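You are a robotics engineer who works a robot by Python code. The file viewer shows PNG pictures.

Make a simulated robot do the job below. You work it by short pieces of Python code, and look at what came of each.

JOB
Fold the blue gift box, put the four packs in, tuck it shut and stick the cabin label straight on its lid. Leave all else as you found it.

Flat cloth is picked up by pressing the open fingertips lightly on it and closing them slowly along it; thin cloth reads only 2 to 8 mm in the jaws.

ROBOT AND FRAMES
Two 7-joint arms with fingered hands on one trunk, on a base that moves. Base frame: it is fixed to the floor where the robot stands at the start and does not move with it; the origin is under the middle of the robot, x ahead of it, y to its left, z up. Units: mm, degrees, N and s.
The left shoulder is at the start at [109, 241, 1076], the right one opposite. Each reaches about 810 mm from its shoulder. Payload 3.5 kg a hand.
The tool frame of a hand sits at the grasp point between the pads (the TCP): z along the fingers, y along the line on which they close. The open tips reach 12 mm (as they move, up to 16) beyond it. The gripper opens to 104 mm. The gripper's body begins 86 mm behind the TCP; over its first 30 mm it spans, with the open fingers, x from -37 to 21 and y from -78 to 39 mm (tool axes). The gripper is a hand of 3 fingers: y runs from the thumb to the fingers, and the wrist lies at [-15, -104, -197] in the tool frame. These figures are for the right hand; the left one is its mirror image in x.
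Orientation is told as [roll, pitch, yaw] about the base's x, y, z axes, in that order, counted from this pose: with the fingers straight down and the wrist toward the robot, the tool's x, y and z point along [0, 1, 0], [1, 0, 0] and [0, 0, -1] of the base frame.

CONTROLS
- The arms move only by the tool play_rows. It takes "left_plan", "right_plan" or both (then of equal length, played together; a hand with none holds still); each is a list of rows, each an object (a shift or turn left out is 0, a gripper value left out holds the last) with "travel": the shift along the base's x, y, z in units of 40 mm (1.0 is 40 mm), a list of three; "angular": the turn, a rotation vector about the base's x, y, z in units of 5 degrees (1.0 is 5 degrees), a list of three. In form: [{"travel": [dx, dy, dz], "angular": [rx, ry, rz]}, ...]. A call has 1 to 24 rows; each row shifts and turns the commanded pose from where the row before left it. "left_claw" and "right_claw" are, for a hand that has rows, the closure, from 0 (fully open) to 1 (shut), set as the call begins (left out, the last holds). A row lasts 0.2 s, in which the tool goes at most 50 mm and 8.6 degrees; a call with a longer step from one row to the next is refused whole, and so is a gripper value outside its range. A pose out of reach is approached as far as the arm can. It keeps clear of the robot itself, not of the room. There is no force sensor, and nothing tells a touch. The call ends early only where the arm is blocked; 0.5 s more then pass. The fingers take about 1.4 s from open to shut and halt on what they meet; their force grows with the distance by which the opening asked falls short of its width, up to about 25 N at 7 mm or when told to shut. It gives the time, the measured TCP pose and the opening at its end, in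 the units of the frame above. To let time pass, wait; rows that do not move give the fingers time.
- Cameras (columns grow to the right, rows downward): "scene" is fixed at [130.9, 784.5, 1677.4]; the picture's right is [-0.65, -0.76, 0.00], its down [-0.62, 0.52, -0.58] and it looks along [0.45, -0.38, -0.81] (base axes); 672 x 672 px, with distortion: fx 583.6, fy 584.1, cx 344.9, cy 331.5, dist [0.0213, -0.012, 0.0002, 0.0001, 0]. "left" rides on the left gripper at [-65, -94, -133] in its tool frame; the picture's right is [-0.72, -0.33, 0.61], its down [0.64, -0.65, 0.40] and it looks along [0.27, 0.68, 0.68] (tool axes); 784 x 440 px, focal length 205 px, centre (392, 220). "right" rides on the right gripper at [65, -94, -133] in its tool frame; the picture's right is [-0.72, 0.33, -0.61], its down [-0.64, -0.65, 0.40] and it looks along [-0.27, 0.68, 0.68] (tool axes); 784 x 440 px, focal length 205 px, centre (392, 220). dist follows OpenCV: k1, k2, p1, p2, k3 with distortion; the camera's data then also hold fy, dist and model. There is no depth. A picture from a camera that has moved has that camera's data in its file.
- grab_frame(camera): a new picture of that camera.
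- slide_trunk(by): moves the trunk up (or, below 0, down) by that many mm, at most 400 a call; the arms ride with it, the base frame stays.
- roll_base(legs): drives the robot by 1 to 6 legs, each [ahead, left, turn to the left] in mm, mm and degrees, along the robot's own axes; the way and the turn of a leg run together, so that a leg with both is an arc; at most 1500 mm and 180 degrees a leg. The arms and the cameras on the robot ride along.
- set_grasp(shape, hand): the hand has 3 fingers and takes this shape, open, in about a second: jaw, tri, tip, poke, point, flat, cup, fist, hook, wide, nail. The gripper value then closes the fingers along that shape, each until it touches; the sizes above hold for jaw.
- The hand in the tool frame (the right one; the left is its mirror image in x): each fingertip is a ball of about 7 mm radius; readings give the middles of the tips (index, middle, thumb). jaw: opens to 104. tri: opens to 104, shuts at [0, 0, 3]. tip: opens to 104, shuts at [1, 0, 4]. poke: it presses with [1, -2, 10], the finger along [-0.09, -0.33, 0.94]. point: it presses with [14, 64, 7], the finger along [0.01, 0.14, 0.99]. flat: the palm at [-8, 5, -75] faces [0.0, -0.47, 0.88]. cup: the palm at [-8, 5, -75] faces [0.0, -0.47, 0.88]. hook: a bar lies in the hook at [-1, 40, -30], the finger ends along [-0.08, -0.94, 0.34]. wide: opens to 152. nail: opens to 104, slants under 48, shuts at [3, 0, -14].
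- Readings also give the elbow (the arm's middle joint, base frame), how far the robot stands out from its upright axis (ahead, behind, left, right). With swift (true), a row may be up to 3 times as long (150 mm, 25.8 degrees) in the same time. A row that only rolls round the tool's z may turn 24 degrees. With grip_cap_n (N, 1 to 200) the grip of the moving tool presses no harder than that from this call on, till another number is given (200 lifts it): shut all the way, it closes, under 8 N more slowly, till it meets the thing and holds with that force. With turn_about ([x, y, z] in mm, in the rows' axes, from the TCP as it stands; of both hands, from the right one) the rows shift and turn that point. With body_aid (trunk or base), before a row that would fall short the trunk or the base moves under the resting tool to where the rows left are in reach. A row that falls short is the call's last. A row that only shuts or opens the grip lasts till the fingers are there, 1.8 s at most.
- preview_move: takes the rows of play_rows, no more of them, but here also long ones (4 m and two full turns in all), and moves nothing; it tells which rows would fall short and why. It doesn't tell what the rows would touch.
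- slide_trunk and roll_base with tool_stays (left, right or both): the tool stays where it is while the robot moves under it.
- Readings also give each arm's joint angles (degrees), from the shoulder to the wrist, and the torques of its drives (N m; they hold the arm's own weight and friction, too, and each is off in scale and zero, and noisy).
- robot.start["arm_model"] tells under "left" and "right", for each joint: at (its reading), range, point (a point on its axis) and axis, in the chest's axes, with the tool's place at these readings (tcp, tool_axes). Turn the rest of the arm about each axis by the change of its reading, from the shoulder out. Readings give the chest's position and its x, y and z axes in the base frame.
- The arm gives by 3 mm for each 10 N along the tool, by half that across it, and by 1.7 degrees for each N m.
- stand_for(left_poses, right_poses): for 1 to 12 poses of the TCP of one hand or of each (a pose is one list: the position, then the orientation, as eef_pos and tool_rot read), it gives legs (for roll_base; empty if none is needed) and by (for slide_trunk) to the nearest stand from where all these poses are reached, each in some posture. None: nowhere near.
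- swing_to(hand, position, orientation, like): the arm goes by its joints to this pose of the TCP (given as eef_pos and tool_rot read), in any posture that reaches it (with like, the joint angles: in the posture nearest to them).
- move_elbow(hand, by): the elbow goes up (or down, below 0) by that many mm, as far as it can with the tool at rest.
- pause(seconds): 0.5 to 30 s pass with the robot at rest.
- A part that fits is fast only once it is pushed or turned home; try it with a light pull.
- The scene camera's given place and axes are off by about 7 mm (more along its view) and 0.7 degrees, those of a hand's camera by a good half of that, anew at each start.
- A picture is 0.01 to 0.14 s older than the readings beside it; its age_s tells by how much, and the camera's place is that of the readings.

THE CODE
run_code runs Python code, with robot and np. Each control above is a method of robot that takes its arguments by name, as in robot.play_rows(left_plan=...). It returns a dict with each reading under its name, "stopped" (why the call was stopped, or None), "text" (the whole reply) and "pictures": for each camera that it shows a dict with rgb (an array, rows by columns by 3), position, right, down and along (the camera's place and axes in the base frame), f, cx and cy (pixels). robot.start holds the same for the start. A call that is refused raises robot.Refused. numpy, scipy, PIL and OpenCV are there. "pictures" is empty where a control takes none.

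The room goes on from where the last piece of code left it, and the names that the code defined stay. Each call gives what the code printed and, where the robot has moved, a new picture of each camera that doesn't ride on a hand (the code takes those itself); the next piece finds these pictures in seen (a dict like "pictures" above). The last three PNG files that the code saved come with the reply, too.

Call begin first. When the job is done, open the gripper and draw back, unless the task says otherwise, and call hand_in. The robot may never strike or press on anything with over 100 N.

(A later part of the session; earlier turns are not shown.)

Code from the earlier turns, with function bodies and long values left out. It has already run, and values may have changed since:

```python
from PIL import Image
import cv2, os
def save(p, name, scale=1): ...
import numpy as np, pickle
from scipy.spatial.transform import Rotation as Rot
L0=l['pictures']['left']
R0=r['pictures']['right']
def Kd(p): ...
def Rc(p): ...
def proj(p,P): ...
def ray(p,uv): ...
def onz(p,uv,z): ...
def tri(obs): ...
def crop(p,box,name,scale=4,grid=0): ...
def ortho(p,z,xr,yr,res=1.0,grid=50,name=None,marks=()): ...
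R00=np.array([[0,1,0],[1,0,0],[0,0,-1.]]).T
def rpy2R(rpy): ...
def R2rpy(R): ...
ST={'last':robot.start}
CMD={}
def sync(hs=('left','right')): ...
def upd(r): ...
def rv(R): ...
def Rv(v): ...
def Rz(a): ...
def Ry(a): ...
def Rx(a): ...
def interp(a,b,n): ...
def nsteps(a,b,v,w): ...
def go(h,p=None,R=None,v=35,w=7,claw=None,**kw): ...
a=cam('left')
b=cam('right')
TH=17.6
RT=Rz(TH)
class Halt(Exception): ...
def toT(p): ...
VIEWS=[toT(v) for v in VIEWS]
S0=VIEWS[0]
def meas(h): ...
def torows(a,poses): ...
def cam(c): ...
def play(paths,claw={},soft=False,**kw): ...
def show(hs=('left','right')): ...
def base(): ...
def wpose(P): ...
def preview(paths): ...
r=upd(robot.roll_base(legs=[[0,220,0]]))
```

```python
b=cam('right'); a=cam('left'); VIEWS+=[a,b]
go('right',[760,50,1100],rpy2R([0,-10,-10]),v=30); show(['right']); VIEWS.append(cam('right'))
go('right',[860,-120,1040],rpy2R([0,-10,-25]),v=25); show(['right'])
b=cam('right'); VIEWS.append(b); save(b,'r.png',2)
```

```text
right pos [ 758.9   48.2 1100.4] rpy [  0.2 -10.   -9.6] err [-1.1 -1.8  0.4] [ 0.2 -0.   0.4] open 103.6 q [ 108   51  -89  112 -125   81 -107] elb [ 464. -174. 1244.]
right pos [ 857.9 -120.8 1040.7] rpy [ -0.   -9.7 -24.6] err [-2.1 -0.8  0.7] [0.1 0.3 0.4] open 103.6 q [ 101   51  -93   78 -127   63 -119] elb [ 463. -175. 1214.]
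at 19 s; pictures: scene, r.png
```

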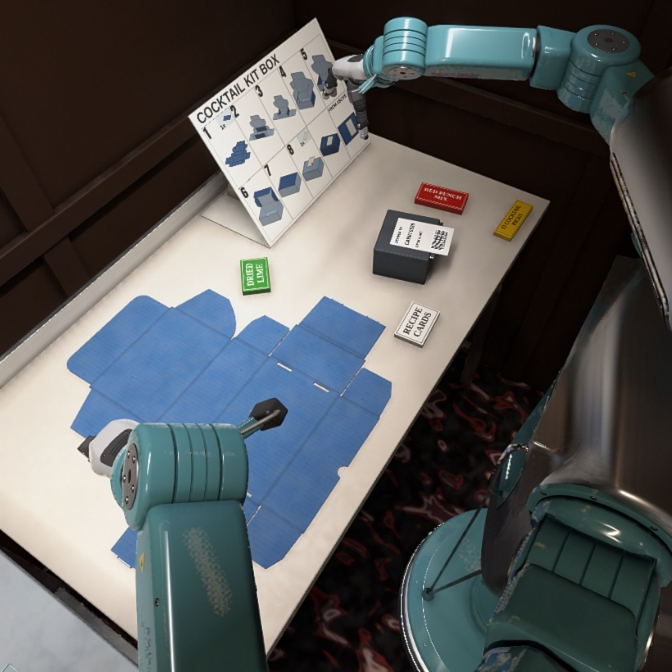

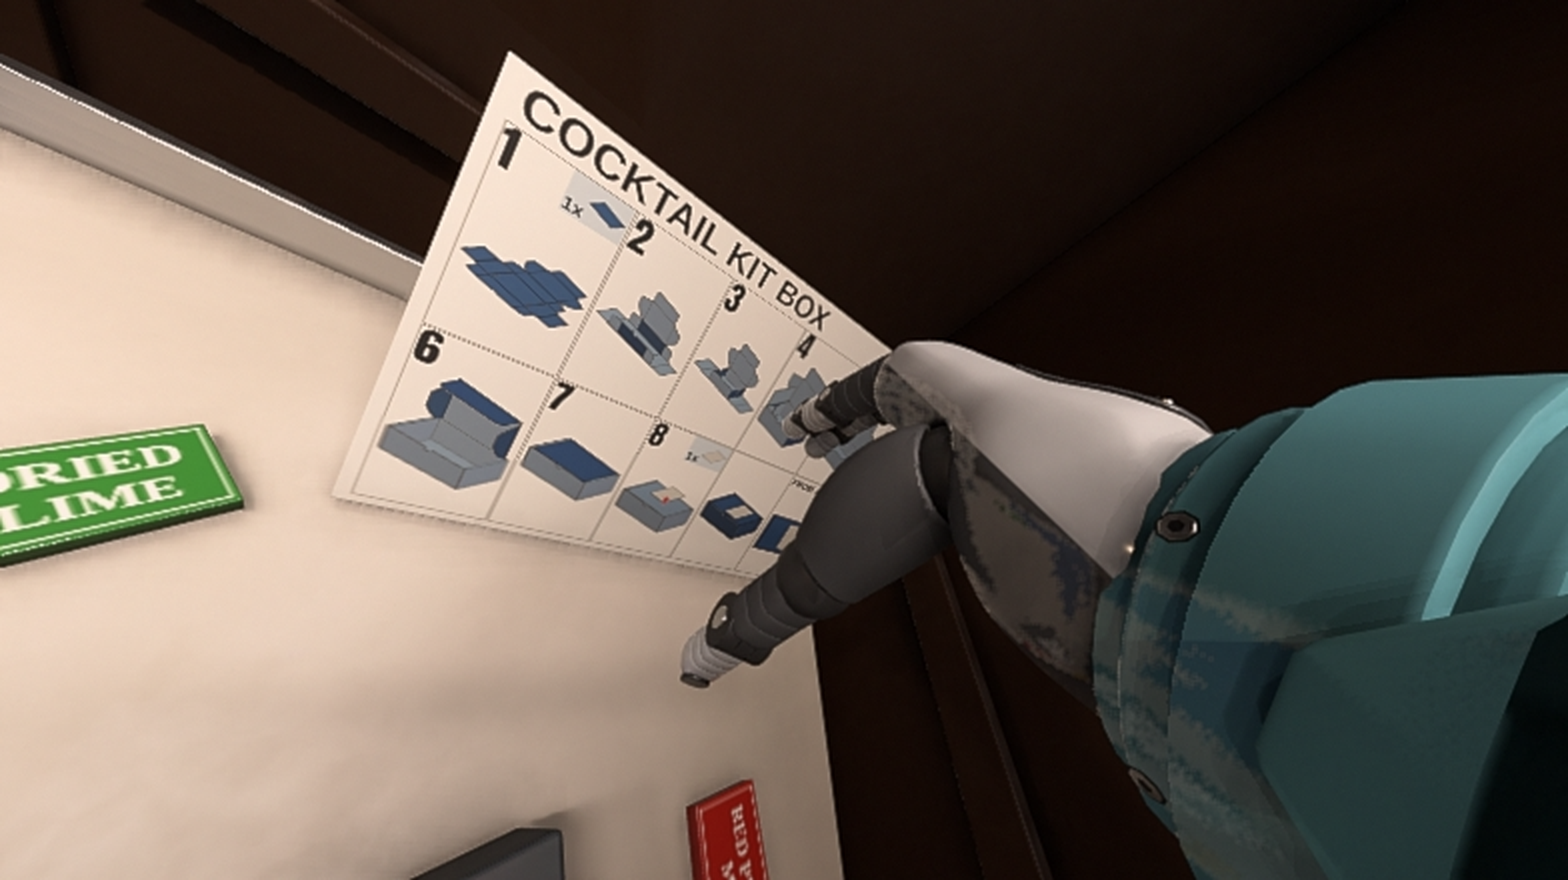

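```python
go('right',[880,-190,960],rpy2R([0,-5,-45]),v=20); show(['right'])
c=cam('right'); VIEWS.append(c)
tl,_e=tri([(S0,(377/2,232/2)),(b,(510/2,52/2))]); bl,_e2=tri([(S0,(540/2,495/2)),(b,(333/2,496/2))])
print(tl,_e,bl,_e2)
def planeview(p,o,ex,ey,w,h,res):
    U,V=np.meshgrid(np.arange(0,w,res),np.arange(0,h,res))
    P=np.array(o)+U[...,None]*np.array(ex)+V[...,None]*np.array(ey)
    uv=proj(p,P).astype(np.float32)
    return cv2.remap(p['rgb'],uv[...,0],uv[...,1],cv2.INTER_CUBIC)
ey=(bl-tl); hh=np.linalg.norm(ey); ey/=hh; ey[1]=0
Image.fromarray(planeview(b,tl,[0,-1,0],ey,430,hh+10,.33)).save('a.png')
Image.fromarray(planeview(c,tl,[0,-1,0],ey,430,hh+10,.33)).save('b.png')
Image.fromarray(planeview(S0,tl,[0,-1,0],ey,430,hh+10,.33)).save('c.png')
```

```text
right pos [ 878.3 -190.7  958.7] rpy [  0.1  -5.  -45.2] err [-1.7 -0.7 -1.3] [ 0.1 -0.1 -0.2] open 103.6 q [  93   40  -94   49 -126   61 -113] elb [ 502. -133. 1179.]
[1122.8   47.6 1028.8] [3.8, 3.8] [965.6  45.8 756.8] [4.8, 4.8]
at 20 s; pictures: scene, a.png, b.png, c.png
```

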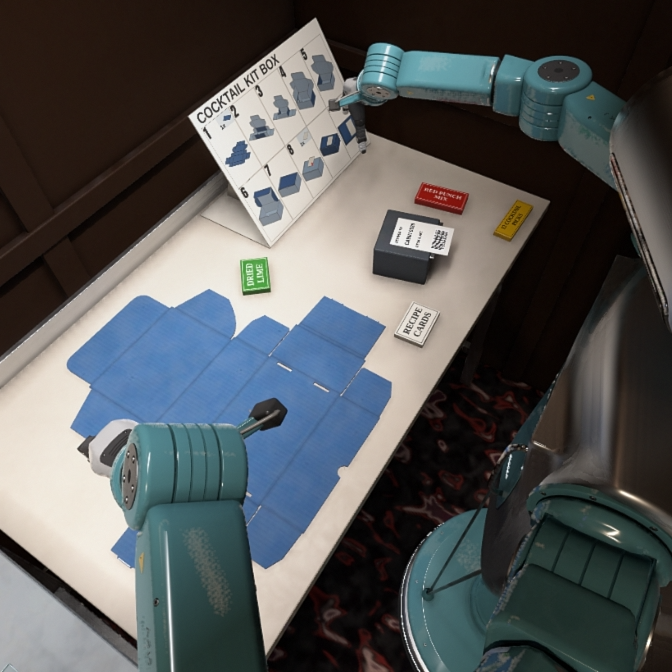

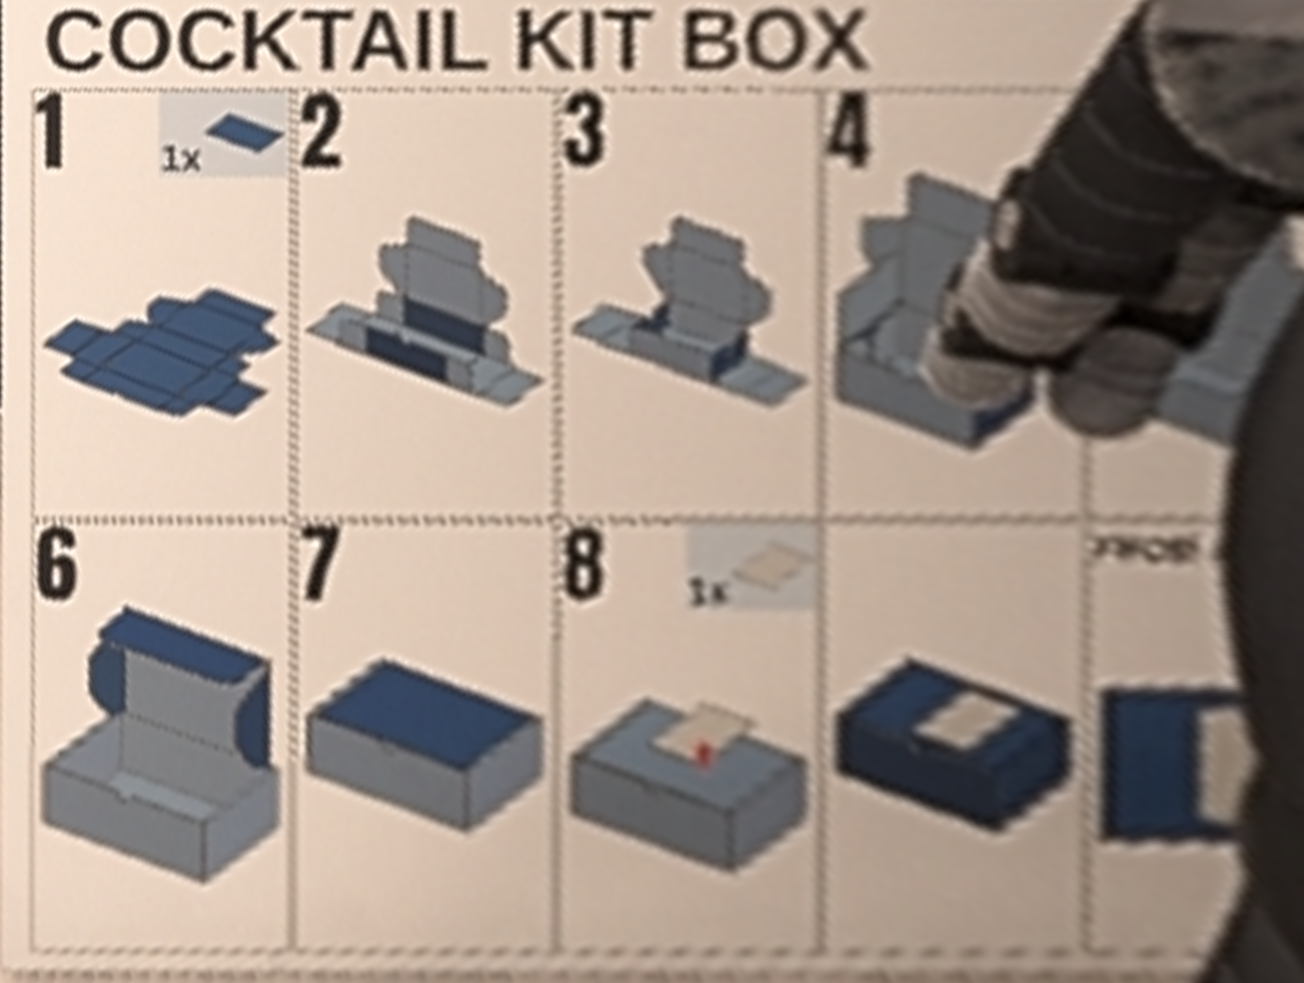

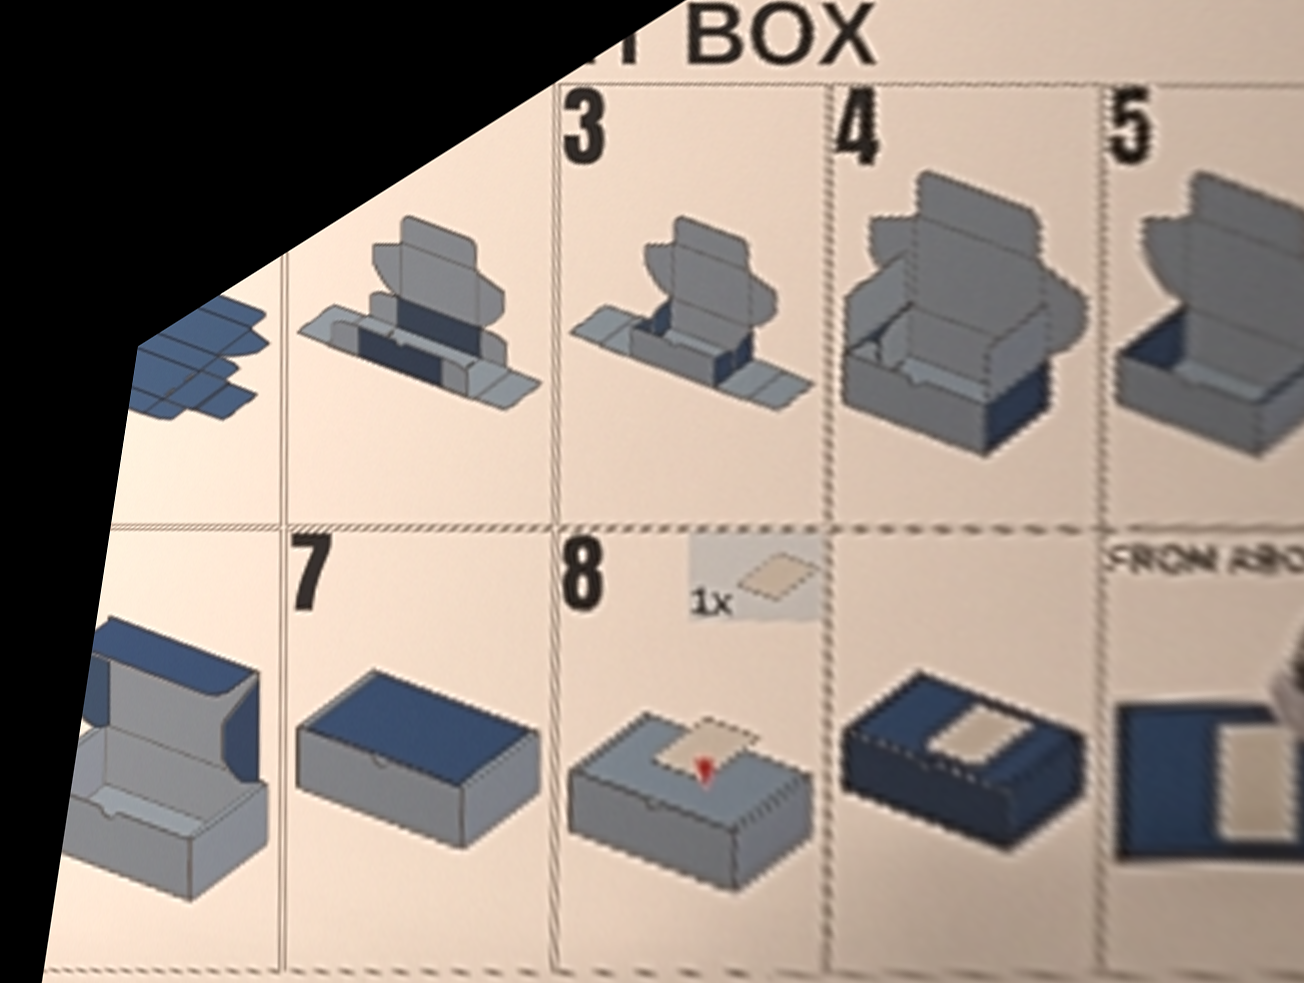

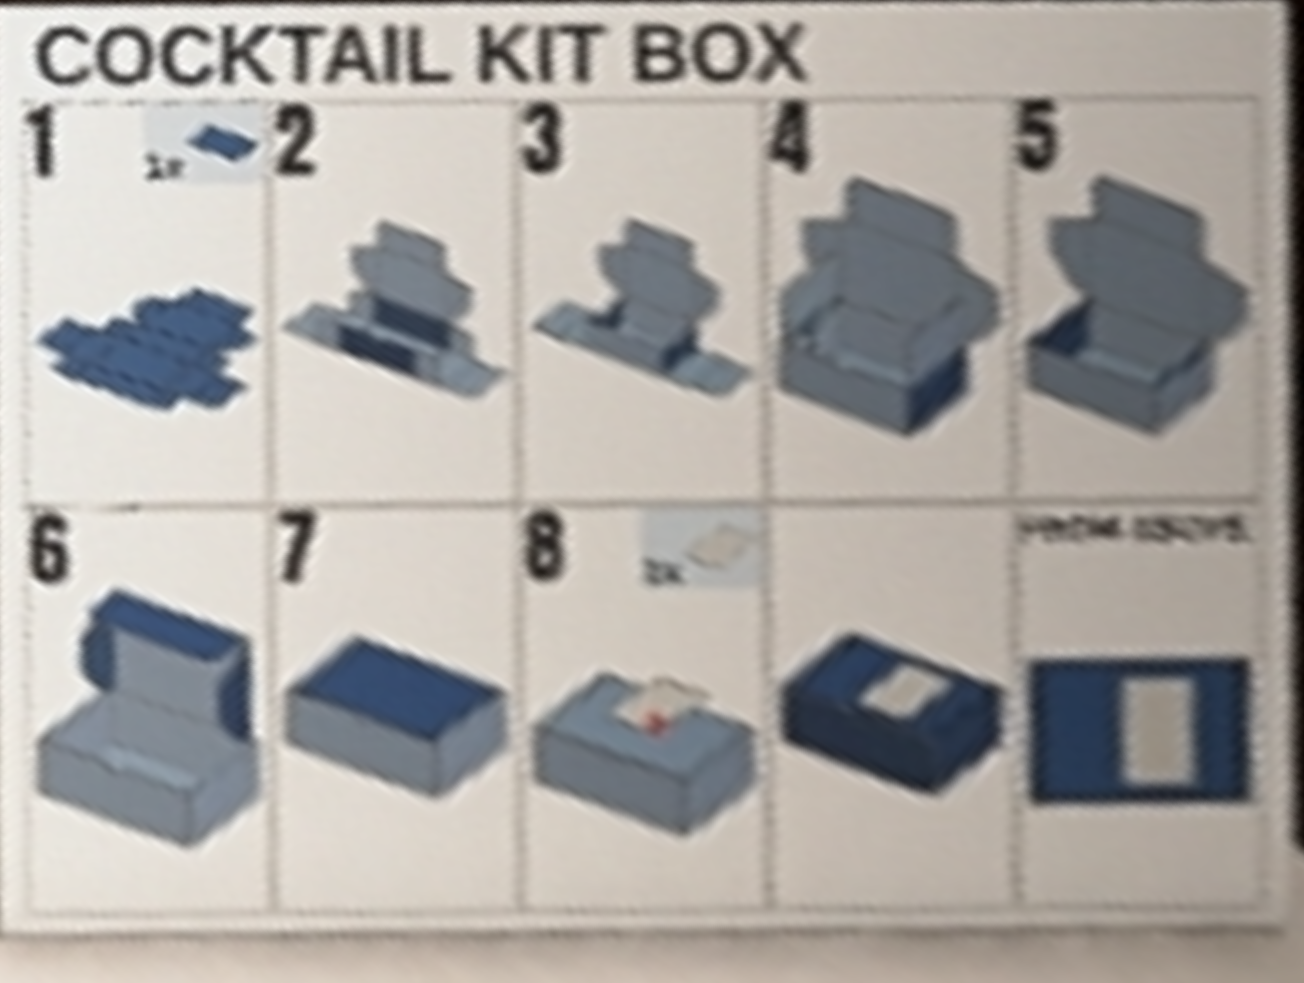

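```python
go('right',[760,0,1050],rpy2R([0,-5,-20]),v=30)
go('right',[640,120,1050],rpy2R([0,0,0]),v=30); VIEWS.append(cam('right'))
go('left',[640,540,1050],rpy2R([0,0,0]),v=30)
r=upd(robot.roll_base(legs=[[10,114,-0.3]])); sync(); print(base())
NV=[]
def both(pl,Rl,pr,Rr,v=35,w=7,**kw):
    bl=(np.array(pl,float),Rl); br=(np.array(pr,float),Rr)
    n=max(nsteps(CMD['left'],bl,v,w),nsteps(CMD['right'],br,v,w))
    return play({'left':interp(CMD['left'],bl,n),'right':interp(CMD['right'],br,n)},**kw)
def mir(p,rpy,y0=394): return [p[0],2*y0-p[1],p[2]], rpy2R([-rpy[0],rpy[1],-rpy[2]])
for p,rpy in [([640,560,1000],[0,0,0]),([700,620,900],[0,0,0]),([780,560,900],[0,15,20]),([680,520,870],[0,0,-10])]:
    both(p,rpy2R(rpy),*mir(p,rpy)); robot.pause(seconds=0.5); upd(robot.pause(seconds=0.5)); show()
    NV+=[cam('left'),cam('right')]
VIEWS+=NV
save(np.vstack([np.hstack([NV[i]['rgb'],NV[i+1]['rgb']]) for i in (0,2,4,6)]),'a.png')
```

```text
(array([197. , 393.2]), -0.5)
left pos [ 641.3  559.5 1001.7] rpy [-0.1 -0.1 -0.3] err [ 1.3 -0.5  1.7] [-0.1 -0.1 -0.3] open 103.6 q [-45 139  48 135  58 -62 103] elb [ 472.  813. 1330.]
right pos [ 639.8  228.3 1003. ] rpy [ 0.  -0.2 -0.1] err [-0.2  0.3  3. ] [-0.  -0.2 -0.1] open 103.8 q [ 101   50  -93  135 -126   85  -93] elb [ 479.  -59. 1208.]
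left pos [699.6 620.3 898.7] rpy [ 0.  -0.1 -0.3] err [-0.4  0.3 -1.3] [-0.  -0.1 -0.3] open 103.6 q [-60 135  40 119  40 -49 100] elb [ 489.  833. 1267.]
right pos [698.2 167.2 900.8] rpy [-0.3  0.3  0.1] err [-1.8 -0.8  0.8] [-0.3  0.3  0.1] open 103.8 q [  89   56 -100  119 -140   66 -103] elb [ 455.  -81. 1164.]
left pos [748.3 585.6 900.8] rpy [-0.7  8.5 11.4] err [-31.7  25.6   0.8] [ 1.1 -6.4 -8.4] open 103.6 q [-64 147  49 101  66 -53  92] elb [ 530.  778. 1254.]
right pos [759.3 213.7 900.7] rpy [  0.3  11.3 -14.8] err [-20.7 -14.3   0.7] [-0.8 -3.6  5.1] open 103.8 q [  92   36  -97   94 -121   74 -101] elb [ 525.   -3. 1162.]
left pos [647.6 545.9 872.1] rpy [  1.4  -6.1 -18.4] err [-32.4  25.9   2.1] [-0.1 -6.3 -8.3] open 103.6 q [-68 142  39 129  16 -54 109] elb [ 512.  807. 1238.]
right pos [659.  254.5 872.5] rpy [-1.2 -3.4 15.2] err [-21.  -13.5   2.5] [-0.4 -3.6  5.2] open 103.8 q [  85   47 -105  125 -153   65  -99] elb [ 485.  -47. 1142.]
at 37 s; pictures: scene, a.png
```

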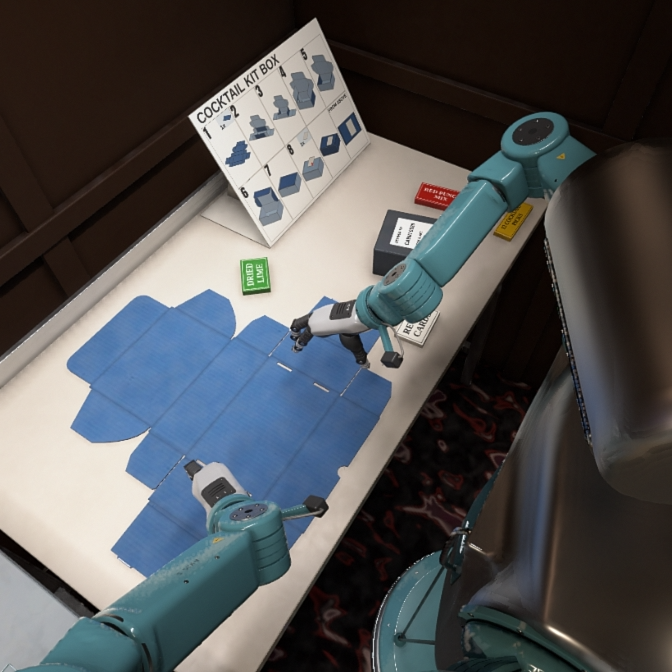

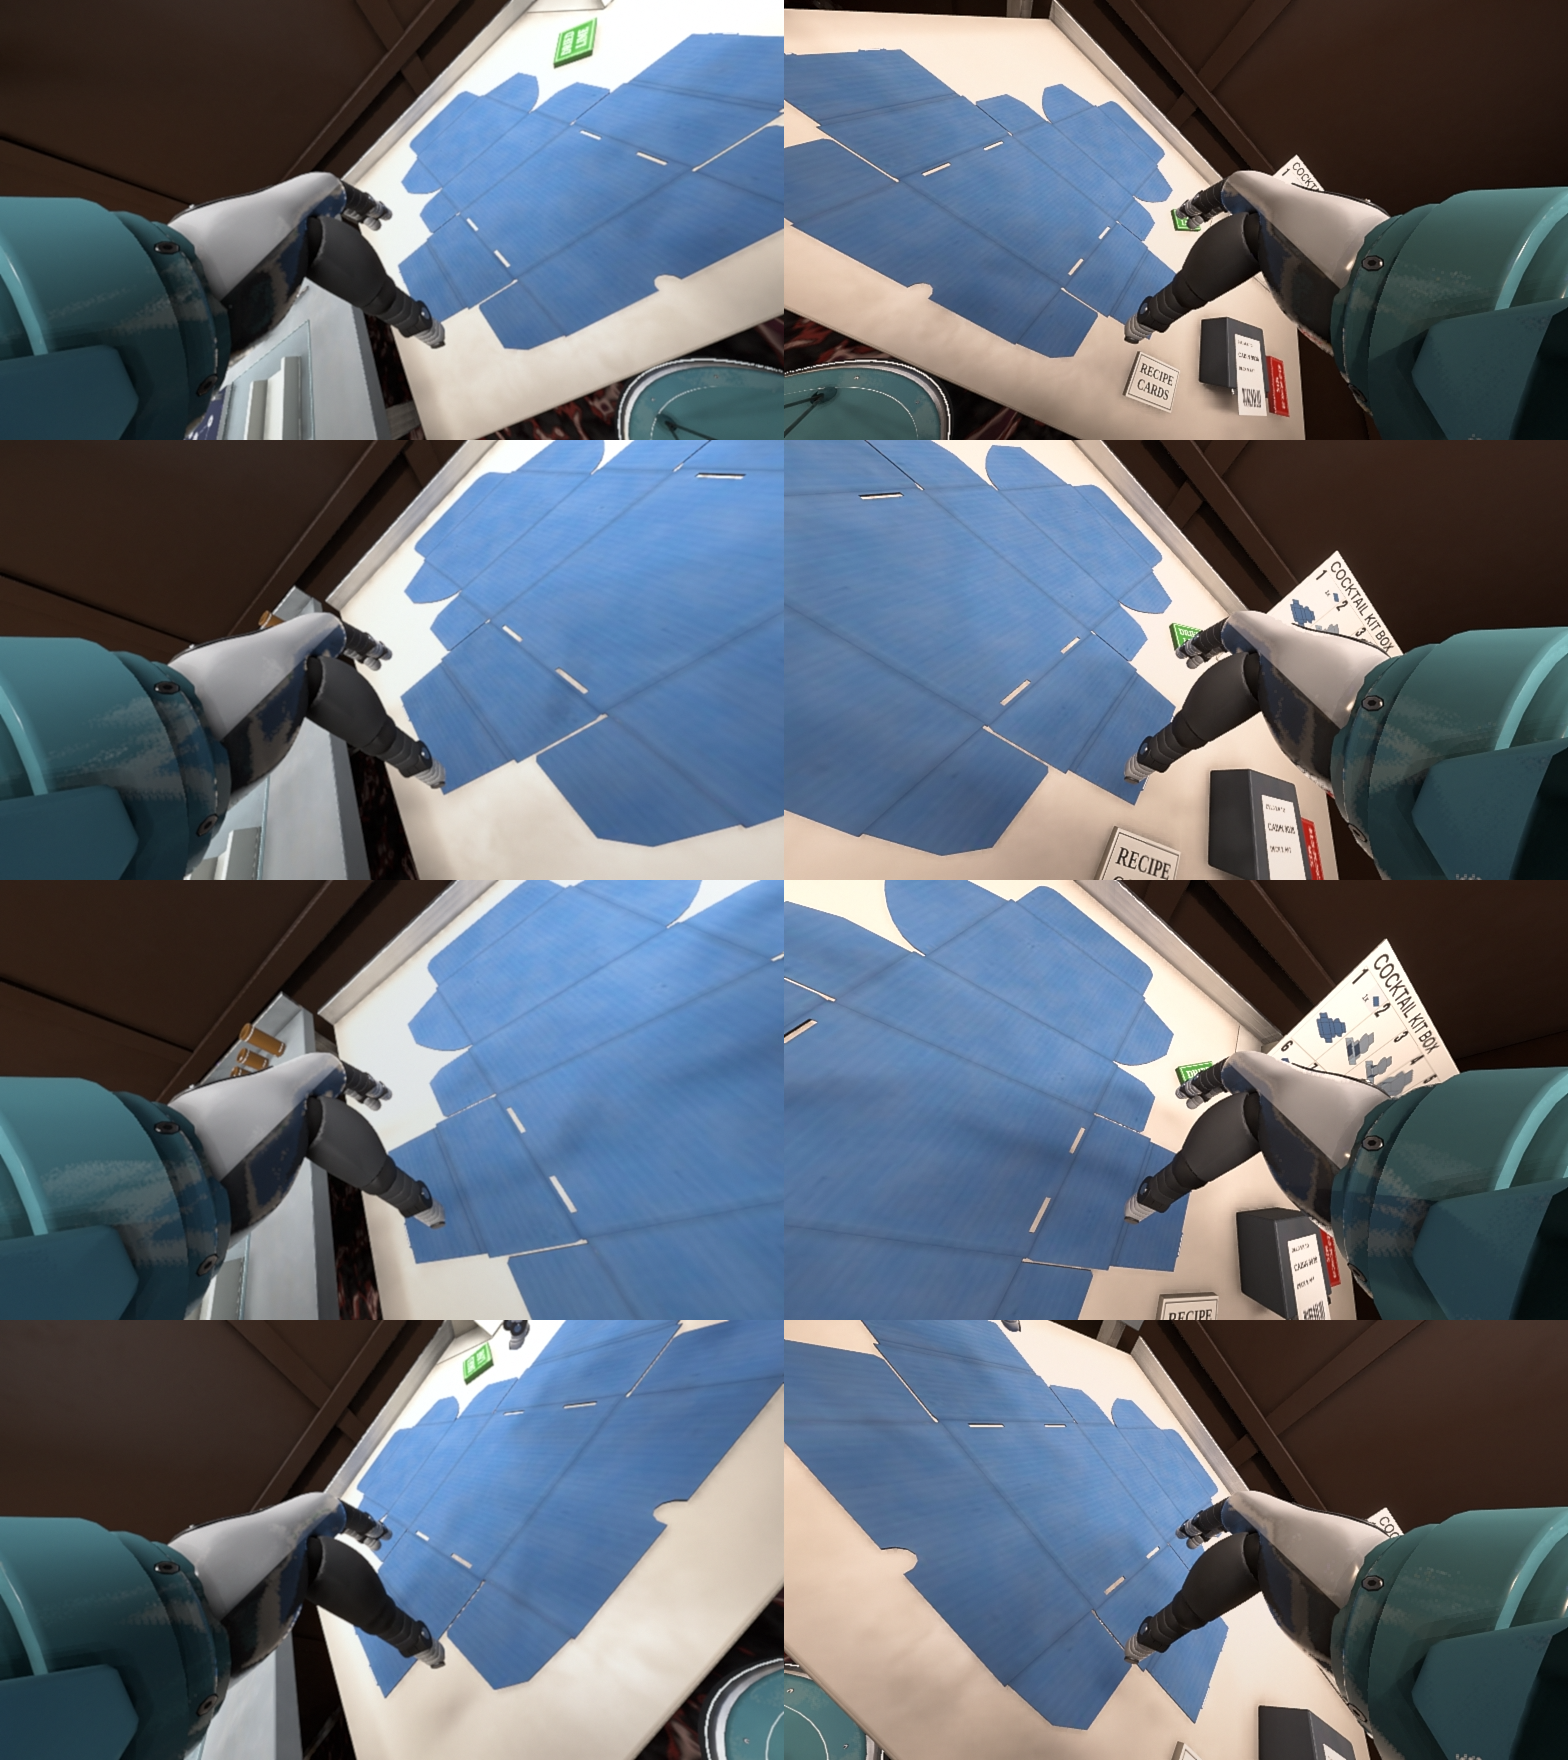

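```python
sync()
print(ST['last']['text'])
print(ST['last'].keys())
AM=robot.start['arm_model']
def chest():
    r=ST['last']; return RT.T@np.array(r['chest position']), RT.T@np.array(r['chest axes']).T
def fk(h,q,ch=None,pts=False):
    m=AM[h]; R=np.eye(3); t=np.zeros(3); P=[]; A=[]
    for i in range(7):
        a=np.array(m['axis'][i]); p=np.array(m['point'][i])
        P.append(R@p+t); A.append(R@a)
        Ri=cv2.Rodrigues(a/np.linalg.norm(a)*np.radians(q[i]-m['at'][i]))[0]
        t=R@(p-Ri@p)+t; R=R@Ri
    cp,cR=chest() if ch is None else ch
    pos=cR@(R@np.array(m['tcp'])+t)+cp; RR=cR@R@np.array(m['tool_axes']).T
    if pts: return pos,RR,np.array(P)@cR.T+cp,np.array(A)@cR.T
    return pos,RR
for h in ('left','right'):
    p,R,P,A=fk(h,ST['last'][h+'_joint angles'],pts=True); print(h,p-meas(h)[0],rv(R@meas(h)[1].T)); print(P)
```

```text
time_s: 36.5
left_eef_pos: [452.2, 716.2, 872.1]
left_tool_rot: [1.4, -6.1, -0.8]
left_opening: 103.6
left_shape: jaw
left_fingertips: [[-6.0, 57.2, 2.4], [11.1, 59.5, 4.2], [-0.1, -58.4, 2.0]]
left_joint angles: [-67.6, 141.6, 39.2, 129.3, 15.8, -54.1, 109.0]
left_joint torques: [9.71, 0.53, 5.39, 1.84, -0.48, -0.22, 0.09]
left_elbow: [243.9, 923.6, 1238.2]
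right_eef_pos: [551.2, 441.8, 872.5]
right_tool_rot: [-1.2, -3.4, 32.8]
right_opening: 103.8
right_shape: jaw
right_fingertips: [[6.0, 57.6, 2.7], [-10.8, 59.8, 4.2], [-0.1, -58.7, 2.3]]
right_joint angles: [85.3, 46.7, -104.9, 125.1, -152.9, 65.2, -99.1]
right_joint torques: [11.64, -0.2, 4.99, 0.83, -0.44, -0.11, 0.13]
right_elbow: [476.9, 101.9, 1142.3]
trunk travel left (down, up): [-290.0, 464.0]
robot x, y, heading: [68.8, 434.7, 17.1]
stands out: [536.0, 240.0, 488.0, 508.0]
chest position: [117.0, 450.2, 1198.7]
chest axes: [[0.9462, 0.2952, -0.1325], [-0.2978, 0.9546, 0.0], [0.1265, 0.0395, 0.9912]]
dict_keys(['stopped', 'text', 'time_s', 'left_eef_pos', 'left_tool_rot', 'left_opening', 'left_shape', 'left_fingertips', 'left_joint angles', 'left_joint torques', 'left_elbow', 'right_eef_pos', 'right_tool_rot', 'right_opening', 'right_shape', 'right_fingertips', 'right_joint angles', 'right_joint torques', 'right_elbow', 'trunk travel left (down, up)', 'robot x, y, heading', 'stands out', 'chest position', 'chest axes', 'pictures'])
left [-0.7  0.1 -2.4] [0.2 0.  0. ]
[[ 268.3  567.1 1196. ]
 [ 268.6  634.1 1196. ]
 [ 337.5  690.  1214.2]
 [ 514.6  806.1 1237.7]
 [ 538.7  741.6 1174.3]
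 [ 531.7  594.6 1055.3]
 [ 567.7  583.9 1015. ]]
right [ 0.4 -0.9 -0.8] [ 0.  -0.2 -0. ]
[[ 266.6  220.2 1196. ]
 [ 266.3  153.2 1196. ]
 [ 326.6   87.  1182.8]
 [ 485.6  -48.3 1140.4]
 [ 523.9   30.9 1108.6]
 [ 549.8  212.7 1062.4]
 [ 584.6  221.1 1020.6]]
at 37 s; pictures: none, as the robot has not moved
```

```python
from scipy.optimize import least_squares
import copy
RAW=[dict(v) for v in VIEWS]
CAL={c:np.zeros(6) for c in ('scene','left','right')}
def applycal(p,x=None):
    x=CAL[p['cam']] if x is None else x
    q=dict(p); R=Rc(p)
    q['position']=p['position']+R.T@x[:3]
    R2=cv2.Rodrigues(np.radians(x[3:]))[0]@R
    q['right'],q['down'],q['along']=R2
    return q
def blue(rgb):
    f=rgb.astype(np.float32); return (f[...,2]-f[...,0])/(f[...,2]+f[...,0]+10)
def lin(rgb): return rgb[...,0].astype(np.float32)
def patch(p,c,z,hw,res=0.5,img=None):
    g=np.arange(-hw,hw+1e-6,res); X,Y=np.meshgrid(c[0]+g,c[1]+g,indexing='ij')
    uv=proj(p,np.stack([X,Y,np.full_like(X,z)],-1)).astype(np.float32)
    H,W=p['rgb'].shape[:2]
    if uv[...,0].min()<1 or uv[...,1].min()<1 or uv[...,0].max()>W-2 or uv[...,1].max()>H-2: return None
    return cv2.remap(p['rgb'][...,0].astype(np.float32),uv[...,0],uv[...,1],cv2.INTER_CUBIC), uv
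hm={}
for c in ('left','right'):
    m=np.zeros((440,784),np.uint8)
    poly=np.array([(0,190),(150,200),(190,195),(300,165),(345,168),(400,205),(395,232),(362,240),(400,290),(452,325),(448,355),(400,348),(310,285),(235,340),(215,440),(0,440)])
    if c=='right': poly=np.array([(784-x,y) for x,y in poly]); poly[0]=(784,180)
    cv2.fillPoly(m,[poly],1); hm[c]=cv2.dilate(m,np.ones((9,9),np.uint8))
y0=394
FE=[(564,y0)]
for sg in (1,-1):
    for x,dy in [(682,113),(765,113),(580,190),(643,190),(644,118),(652,292),(794,292),(867,190),(886,106),(1003,183),(1036,108),(1108,98),(804,190),(803,118)]:
        FE.append((x,y0+sg*dy))
FE=np.array(FE,float)
def match(ref,FE,z,zref,views,sr):
    obs=[]
    for j,c in enumerate(FE):
        t=patch(ref,c,zref,20)
        if t is None: continue
        t=t[0]
        for i,v in enumerate(views):
            vv=applycal(v); w=patch(vv,c,z,20+sr)
            if w is None: continue
            w,uv=w
            if v['cam']!='scene' and hm[v['cam']][uv[sr*2:-sr*2,sr*2:-sr*2,1].astype(int),uv[sr*2:-sr*2,sr*2:-sr*2,0].astype(int)].any(): continue
            m=cv2.matchTemplate(w,t,cv2.TM_CCOEFF_NORMED); k=np.unravel_index(m.argmax(),m.shape)
            if m.max()<0.85 or min(k)==0 or max(k)==m.shape[0]-1: continue
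            d=[(m[k[0]-1,k[1]]-m[k[0]+1,k[1]])/(2*(m[k[0]-1,k[1]]-2*m[k]+m[k[0]+1,k[1]])),(m[k[0],k[1]-1]-m[k[0],k[1]+1])/(2*(m[k[0],k[1]-1]-2*m[k]+m[k[0],k[1]+1]))]
            off=(np.array(k)+d)*0.5-sr
            obs.append((i,j,proj(vv,[c[0]+off[0],c[1]+off[1],z])))
    return obs
def ba(obs,views,FE,z,extra=None):
    nv=len(views); I=np.array([o[0] for o in obs]); J=np.array([o[1] for o in obs]); UV=np.array([o[2] for o in obs])
    def f(x):
        cal={'scene':x[0:6],'left':x[6:12],'right':x[12:18]}; zz=x[18]; P=np.c_[x[19:19+2*len(FE)].reshape(-1,2),np.full(len(FE),zz)]
        pv=x[19+2*len(FE):].reshape(nv,6)
        res=[]
        for i,v in enumerate(views):
            s=I==i
            if s.any(): res.append(((proj(applycal(v,cal[v['cam']]+pv[i]),P[J[s]])-UV[s])/0.4).ravel())
        res.append(x[0:6]/[5,5,8,.5,.5,.5]); res.append(x[6:12]/[3,3,4,.35,.35,.35]); res.append(x[12:18]/[3,3,4,.35,.35,.35])
        res.append((pv/np.array([[.01]*6 if v['cam']=='scene' else [.5,.5,.5,.15,.15,.15] for v in views])).ravel())
        res.append((x[19:19+2*len(FE)]-FE.ravel())/100)
        return np.concatenate(res)
    x0=np.r_[CAL['scene'],CAL['left'],CAL['right'],z,FE.ravel(),np.zeros(nv*6)]
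    s=least_squares(f,x0,loss='soft_l1',max_nfev=25)
    return s
zt=765
for it,sr in enumerate((18,6)):
    obs=match(applycal(RAW[0]),FE,zt,zt,RAW,sr); print(len(obs),np.bincount([o[0] for o in obs]))
    s=ba(obs,RAW,FE,zt); x=s.x
    CAL={'scene':x[0:6],'left':x[6:12],'right':x[12:18]}; zt=x[18]; FE=x[19:19+2*len(FE)].reshape(-1,2)
    with np.printoptions(precision=2): print(CAL,zt,'rms px',np.sqrt(np.mean(s.fun[:2*len(obs)]**2))*.4)
cov=np.linalg.inv(s.jac.T@s.jac); 
with np.printoptions(precision=2): print(np.sqrt(np.diag(cov))[:21]); print(x[19+2*len(FE):].reshape(-1,6))
```

```text
274 [29 10 11 23 10 16 20 12 24 10  0  0 20 11 22  8 13  8 12  4 11]
{'scene': array([ 0.45,  0.02, -1.43, -0.13,  0.03, -0.03]), 'left': array([-1.02,  0.05,  6.23,  0.63,  1.02,  0.22]), 'right': array([-2.06, -5.79,  4.42, -0.45,  0.1 ,  0.19])} 769.7128993369417 rms px 0.5588397175516858
265 [29  7 11  0  7 16 21 25 26 11  0  0 21 19 21 10 13  8 11  3  6]
{'scene': array([10.62, -9.73,  0.88,  0.22, -0.23, -0.6 ]), 'left': array([-2.69, -1.3 , -0.13,  0.42, -0.1 , -0.05]), 'right': array([ 0.8 , -0.18, -4.2 ,  0.16, -0.15, -0.06])} 778.7824549274036 rms px 0.15013757899559876
[2.98 3.16 2.5  0.15 0.16 0.11 1.74 1.37 1.85 0.09 0.12 0.11 1.57 1.44 1.88 0.1  0.09 0.1  2.04 1.3  1.31]
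[[ 0.   -0.    0.    0.   -0.   -0.  ]
 [-0.09 -0.02  0.02 -0.01  0.07 -0.01]
 [ 0.04 -0.11  0.18 -0.07 -0.06 -0.  ]
 [-0.    0.   -0.   -0.   -0.   -0.  ]
 [ 0.1   0.02 -0.08  0.03 -0.09  0.02]
 [ 0.07  0.26  0.43  0.11  0.03 -0.15]
 [ 0.32  0.07 -0.11 -0.03 -0.05  0.03]
 [-0.16  0.02 -0.08 -0.04  0.06 -0.01]
 [-0.69 -0.03  0.04  0.01  0.1  -0.04]
 [ 0.1   0.08 -0.39  0.07  0.04 -0.07]
 [-0.    0.   -0.   -0.   -0.    0.  ]
 [ 0.   -0.    0.    0.    0.    0.  ]
 [-0.03  0.05 -0.04  0.07  0.06  0.02]
 [-0.13 -0.12  0.3  -0.    0.05 -0.05]
 [ 0.08  0.04 -0.18 -0.01  0.02  0.01]
 [ 0.05  0.03 -0.39 -0.01 -0.09  0.06]
 [-0.17 -0.97 -0.01 -0.02 -0.   -0.12]
 [ 0.05 -0.22  0.02 -0.   -0.01  0.09]
 [-0.09 -0.01  0.46 -0.04 -0.02  0.04]
 [ 0.03  0.01 -0.17 -0.   -0.06  0.  ]
 [ 0.25  0.51  0.03  0.06 -0.11  0.1 ]]
at 37 s; pictures: none, as the robot has not moved
```

```python
for it,sr in enumerate((8,5)):
    obs=match(applycal(RAW[0]),FE,zt,zt,RAW,sr); print(len(obs),np.bincount([o[0] for o in obs]))
    s=ba(obs,RAW,FE,zt); x=s.x
    CAL={'scene':x[0:6],'left':x[6:12],'right':x[12:18]}; zt=x[18]; FE=x[19:19+2*len(FE)].reshape(-1,2)
    with np.printoptions(precision=2): print(s.status,s.nfev,CAL,zt,'rms px',np.sqrt(np.mean(s.fun[:2*len(obs)]**2))*.4)
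PV=x[19+2*len(FE):].reshape(-1,6)
def mosaic(views,z,xr,yr,res):
    xs=np.arange(xr[1],xr[0],-res); ys=np.arange(yr[1],yr[0],-res)
    X,Y=np.meshgrid(xs,ys,indexing='ij'); P=np.stack([X,Y,np.full_like(X,z)],-1)
    acc=np.zeros(X.shape+(3,)); W=np.zeros(X.shape)
    for p in views:
        uv=proj(p,P).astype(np.float32)
        ok=cv2.remap((1-hm[p['cam']]).astype(np.float32),uv[...,0],uv[...,1],cv2.INTER_LINEAR)>.99
        J=np.stack([np.gradient(uv,axis=0),np.gradient(uv,axis=1)],-1)
        a=(J**2).sum((-1,-2)); d=np.abs(J[...,0,0]*J[...,1,1]-J[...,0,1]*J[...,1,0]); smin=np.sqrt(np.maximum(a/2-np.sqrt(np.maximum(a*a/4-d*d,0)),0))
        w=ok*(smin/res)**6
        acc+=cv2.remap(p['rgb'],uv[...,0],uv[...,1],cv2.INTER_CUBIC)*w[...,None]; W+=w
    return (acc/(W[...,None]+1e-12)).astype(np.uint8)
def ticks(im,xr,yr,res,g=20):
    im=im.copy()
    for x in range(int(np.ceil(xr[0]/g)*g),int(xr[1]),g):
        r_=int(round((xr[1]-x)/res)); cv2.line(im,(0,r_),(10,r_),(255,0,0),1); cv2.putText(im,str(x),(12,r_+4),0,.4,(255,0,0),1)
    for y in range(int(np.ceil(yr[0]/g)*g),int(yr[1]),g):
        c_=int(round((yr[1]-y)/res)); cv2.line(im,(c_,0),(c_,10),(255,0,0),1); cv2.putText(im,str(y),(c_-10,22),0,.35,(255,0,0),1)
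    return im
M=mosaic([applycal(v,CAL[v['cam']]+PV[i]) for i,v in enumerate(RAW) if i>0 and i not in(10,11)],zt,(480,1130),(70,730),0.5)
Image.fromarray(ticks(M,(480,1130),(70,730),.5)).save('a.png')
```

```text
320 [29 10 11 23 10 17 20 25 25 11  0  0 21 22 21 13 13 12 11 14 12]
2 14 {'scene': array([10.22, -9.07,  1.63,  0.2 , -0.28, -0.61]), 'left': array([-1.99, -1.01,  0.57,  0.4 , -0.13, -0.05]), 'right': array([ 0.56,  0.17, -3.9 ,  0.19, -0.14, -0.06])} 778.2867778981079 rms px 0.18144752290336294
319 [29 10 11 23 10 17 20 25 26 11  0  0 21 22 21 13 13 12 10 13 12]
2 16 {'scene': array([10.69, -9.12,  1.56,  0.2 , -0.26, -0.6 ]), 'left': array([-2.06, -1.02,  0.3 ,  0.41, -0.13, -0.04]), 'right': array([ 0.48,  0.15, -4.17,  0.18, -0.16, -0.04])} 778.5181130314648 rms px 0.16702421072737678
at 37 s; pictures: a.png
```

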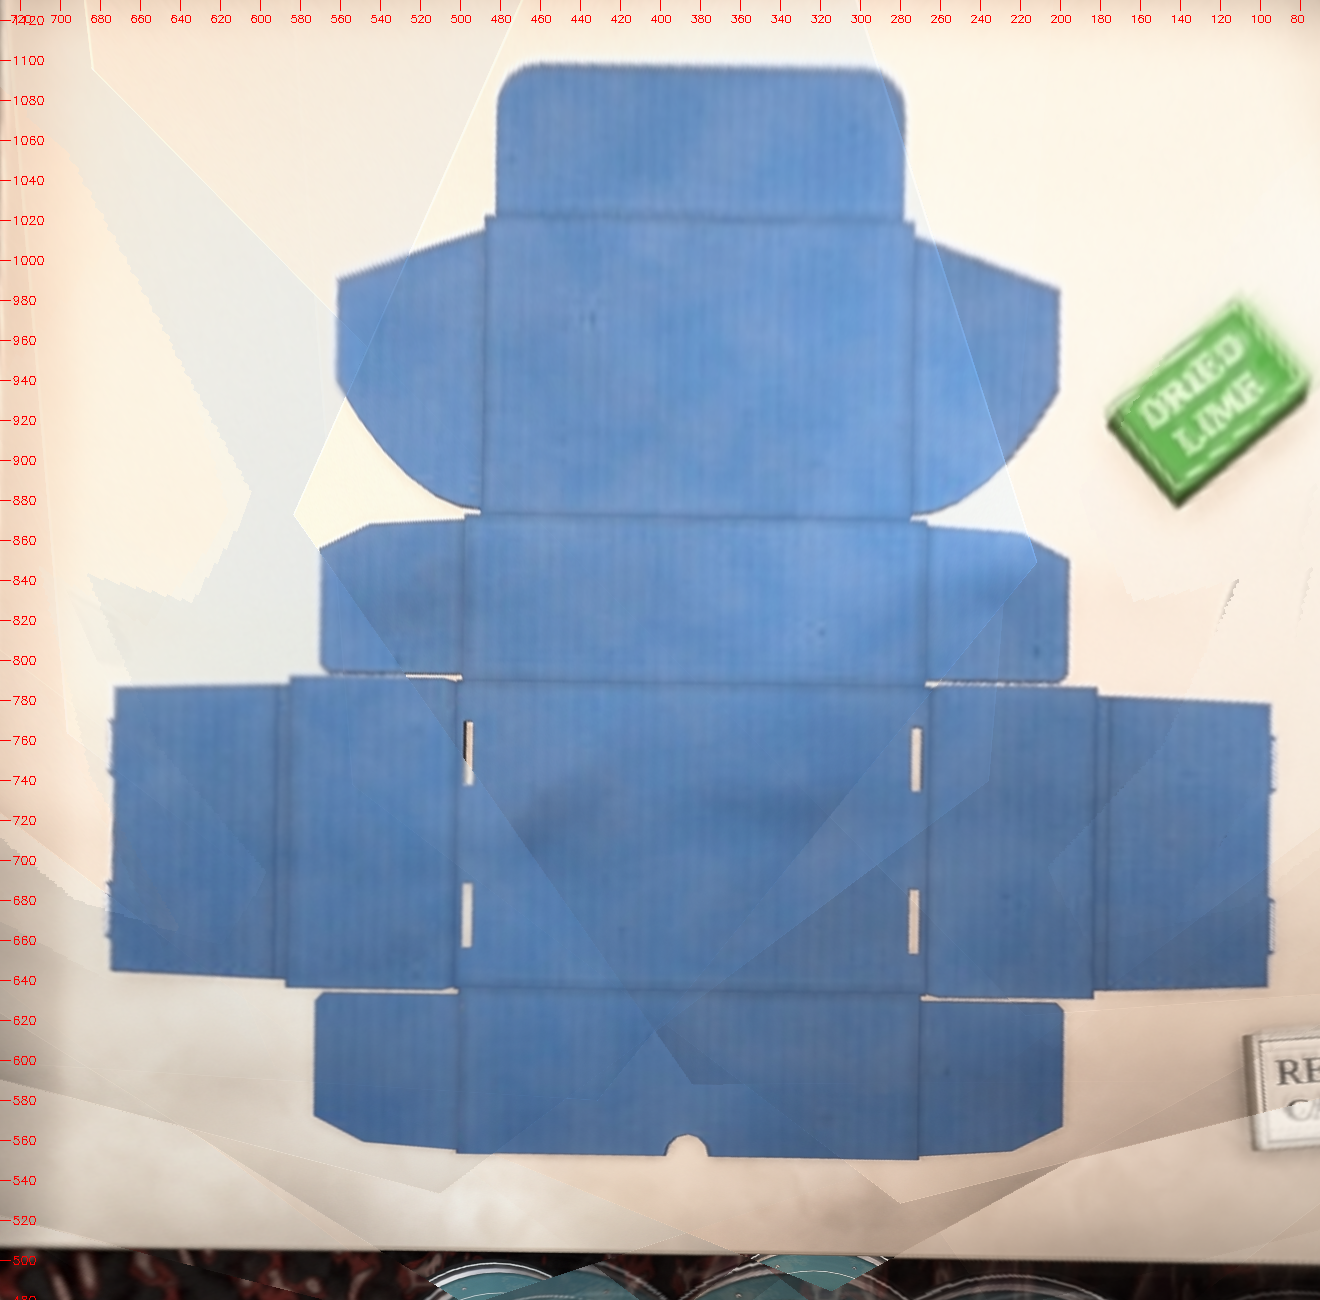

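```python
ZT=zt
def cam(c):
    p=toT(robot.grab_frame(camera=c)['pictures'][c])
    if c!='scene': p['tcp']=meas(c)
    p['cam']=c
    q=applycal(p); q['raw']=p
    return q
def sc():
    p=toT(seen['scene']); p['cam']='scene'; return applycal(p)
def play(paths,claw={},soft=False,tol=12,**kw):
    n=max(len(v) for v in paths.values())
    paths={h:list(v)+[v[-1]]*(n-len(v)) for h,v in paths.items()}
    for i in range(0,n,24):
        a={}
        for h,v in paths.items():
            a[h+'_plan']=torows(CMD[h],v[i:i+24])
            if h in claw and claw[h] is not None: a[h+'_claw']=float(claw[h])
        r=upd(robot.play_rows(**a,**kw))
        for h,v in paths.items(): CMD[h]=v[i:i+24][-1]
        head=r['text'].split('time_s:')[0].strip()
        odd=[ln for ln in r['text'].split('\n') if 'short' in ln or 'reach' in ln]
        if head or odd: print('NOTE:',head,odd)
        bad=r.get('stopped') or odd or any(np.linalg.norm(meas(h)[0]-CMD[h][0])>tol for h in paths)
        if bad:
            show(list(paths))
            if r.get('stopped') or odd: sync(list(paths))
            if not soft: raise Halt(str(r.get('stopped'))+' '+str(odd))
            return r
    return r
LIM=np.array(AM['left']['range'])
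def jac(h,q,ch):
    p,R,P,A=fk(h,q,ch,True)
    return p,R,np.vstack([np.cross(A,p-P).T,A.T*200]),P
def ik(h,pose,q0,ch=None,it=60,center=0.0):
    ch=chest() if ch is None else ch
    q=np.array(q0,float)
    for k in range(it):
        p,R,J,P=jac(h,q,ch)
        e=np.r_[pose[0]-p,cv2.Rodrigues(pose[1]@R.T)[0].ravel()*200]
        Ji=J.T@np.linalg.inv(J@J.T+np.eye(6)*25)
        dq=np.degrees(Ji@e)
        if center and k<it-8:
            u=(q-LIM.mean(1))/((LIM[:,1]-LIM[:,0])/2)
            dq+=(np.eye(7)-np.linalg.pinv(J)@J)@(-center*np.sign(u)*np.abs(u)**4*20)
        m=np.abs(dq).max()
        if m>15: dq*=15/m
        q=np.clip(q+dq,LIM[:,0],LIM[:,1])
        if m<.02: break
    p,R,J,P=jac(h,q,ch)
    err=np.linalg.norm(np.r_[pose[0]-p,cv2.Rodrigues(pose[1]@R.T)[0].ravel()*200])
    return q,err,float(np.minimum(q-LIM[:,0],LIM[:,1]-q).min()),P
def iks(h,pose,n=30,ch=None):
    rng=np.random.default_rng(0); out=[]
    for i in range(n):
        q,e,m,P=ik(h,pose,rng.uniform(LIM[:,0],LIM[:,1]),ch,it=120,center=1)
        if e<2 and not any(np.abs(q-o[0]).max()<15 for o in out): out.append((q,m,P[3]))
    return sorted(out,key=lambda o:-o[1])
for p,rpy in [([700,500,800],[0,0,0]),([700,450,790],[0,0,-90]),([700,520,820],[0,-30,-90]),([560,420,790],[0,-40,0]),([850,480,900],[0,-20,-90]),([800,450,850],[0,0,-135])]:
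    print(p,rpy)
    for q,m,e in iks('left',(np.array(p,float),rpy2R(rpy))): print('   ',q.round(),round(m),e.round())
```

```text
[700, 500, 800] [0, 0, 0]
    [ 40.  26. -56. 105.  10. -81.  58.] 34 [434. 742. 966.]
    [  79.   31. -107.  105. -153.   68.  -85.] 11 [ 526.  765. 1103.]
[700, 450, 790] [0, 0, -90]
    [ 67.  26. -81.  74. -85.  53. 125.] 47 [ 516.  739. 1056.]
    [ 56.  22. -61.  73.  81. -64. -55.] 45 [ 495.  725. 1016.]
[700, 520, 820] [0, -30, -90]
    [ 57.  38. -69.  65. -43.  60.  81.] 55 [ 469.  798. 1038.]
    [ 40.  25. -28.  65. 102. -78. -88.] 37 [441. 749. 975.]
    [ 90. -13. 137.  65. 112. 100.  28.] 10 [ 561.  584. 1136.]
    [  89.   32. -135.   65. -158.  -55. -133.] 6 [ 530.  776. 1138.]
[560, 420, 790] [0, -40, 0]
    [ -4.  13. -60. 108. -79. -62.  82.] 36 [220. 680. 900.]
    [ -9.  10. -55. 108.  98.  56. -99.] 33 [197. 666. 903.]
[850, 480, 900] [0, -20, -90]
[800, 450, 850] [0, 0, -135]
at 37 s; pictures: none, as the robot has not moved
```

```python
Y0=385
def mir(p,rpy): return [p[0],2*Y0-p[1],p[2]], rpy2R([-rpy[0],rpy[1],-rpy[2]])
def swing(h,p,R,like):
    P=(np.array(p,float),R); w=wpose(P)
    r=upd(robot.swing_to(hand=h,position=w[:3],orientation=w[3:],like=[float(x) for x in like]))
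    CMD[h]=P
    print(r['text'].split('time_s:')[0]); show([h])
    if r.get('stopped'): sync([h]); raise Halt(r['stopped'])
both([660,590,1000],rpy2R([0,-10,-15]),[660,180,1000],rpy2R([0,-10,15])); show()
tp=(np.array([700,620,1000.]),rpy2R([0,-30,-20]))
q,e,m,P=ik('left',tp,[40,26,-56,105,10,-81,58],center=1); print(q,e,m,P[3])
swing('left',*tp,q)
```

```text
left pos [658.4 588.2 999. ] rpy [  0.3 -10.  -15.1] err [-1.6 -1.8 -1. ] [ 0.3 -0.1 -0. ] open 103.6 q [-39 129  34 138  36 -47  96] elb [ 432.  857. 1318.]
right pos [660.  180.  999.1] rpy [  0.3 -10.   15. ] err [ 0.  -0.  -0.9] [0.3 0.1 0.1] open 103.8 q [ 100   69  -97  137 -135   60 -114] elb [ 401. -118. 1199.]
[ 32.8  68.8 -35.7 134.6  23.1 -45.3  52.3] 4.481727235911166e-08 9.364226041897496 [ 344.5  909.  1093.3]

left pos [ 700.3  620.2 1000.8] rpy [ -0.3 -29.8 -19.5] err [0.3 0.2 0.8] [-0.2  0.3  0.4] open 103.6 q [ 32  68 -33 135  25 -47  51] elb [ 344.  907. 1084.]
at 41 s; pictures: scene
```

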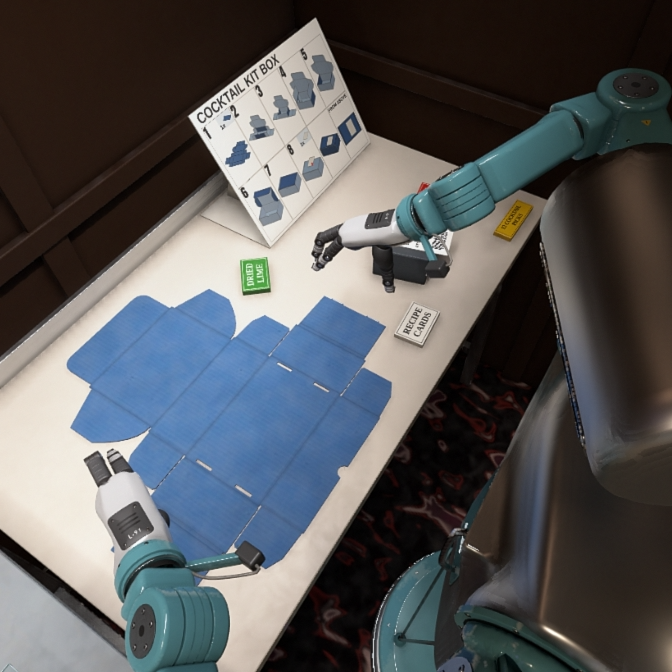

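```python
tp=(np.array([700,150,1000.]),rpy2R([0,-30,20]))
q,e,m,P=ik('right',tp,[40,26,-56,105,10,-81,58],center=1); print(q,e,m,P[3])
swing('right',*tp,q)
go('right',[700,300,900],rpy2R([0,0,0]))
go('left',[790,440,960],rpy2R([0,-80,-60]),v=25); show()
def shape(h,s):
    r=upd(robot.set_grasp(shape=s,hand=h)); return r
def claw(h,c,n=1,**kw):
    return play({h:[CMD[h]]*n},{h:c},**kw)
a=cam('left'); save(a,'a.png',2); print(proj(a,meas('right')[0]))
```

```text
[ 32.1  72.4 -34.  133.8  26.1 -41.5  51.6] 7.246539703120089e-08 10.164572780147097 [ 332.8 -129.2 1103.3]

right pos [700.4 149.3 999.5] rpy [  0.1 -30.   19.9] err [ 0.4 -0.7 -0.5] [ 0.1  0.  -0. ] open 103.8 q [ 31  72 -34 133  26 -41  51] elb [ 330. -130. 1104.]
left pos [789.4 440.4 958.8] rpy [  0.2 -80.  -60.1] err [-0.6  0.4 -1.2] [ 0.  -0.   0.1] open 103.6 q [ 44  24 -50  64   5  51  42] elb [453. 738. 979.]
right pos [700.3 302.2 901.4] rpy [ 0.1 -0.1  0.1] err [0.3 2.2 1.4] [ 0.1 -0.1  0.1] open 103.8 q [ 50  23 -53 114  18 -97  57] elb [472.  55. 994.]
[621.9 223.7]
at 49 s; pictures: scene, a.png
```

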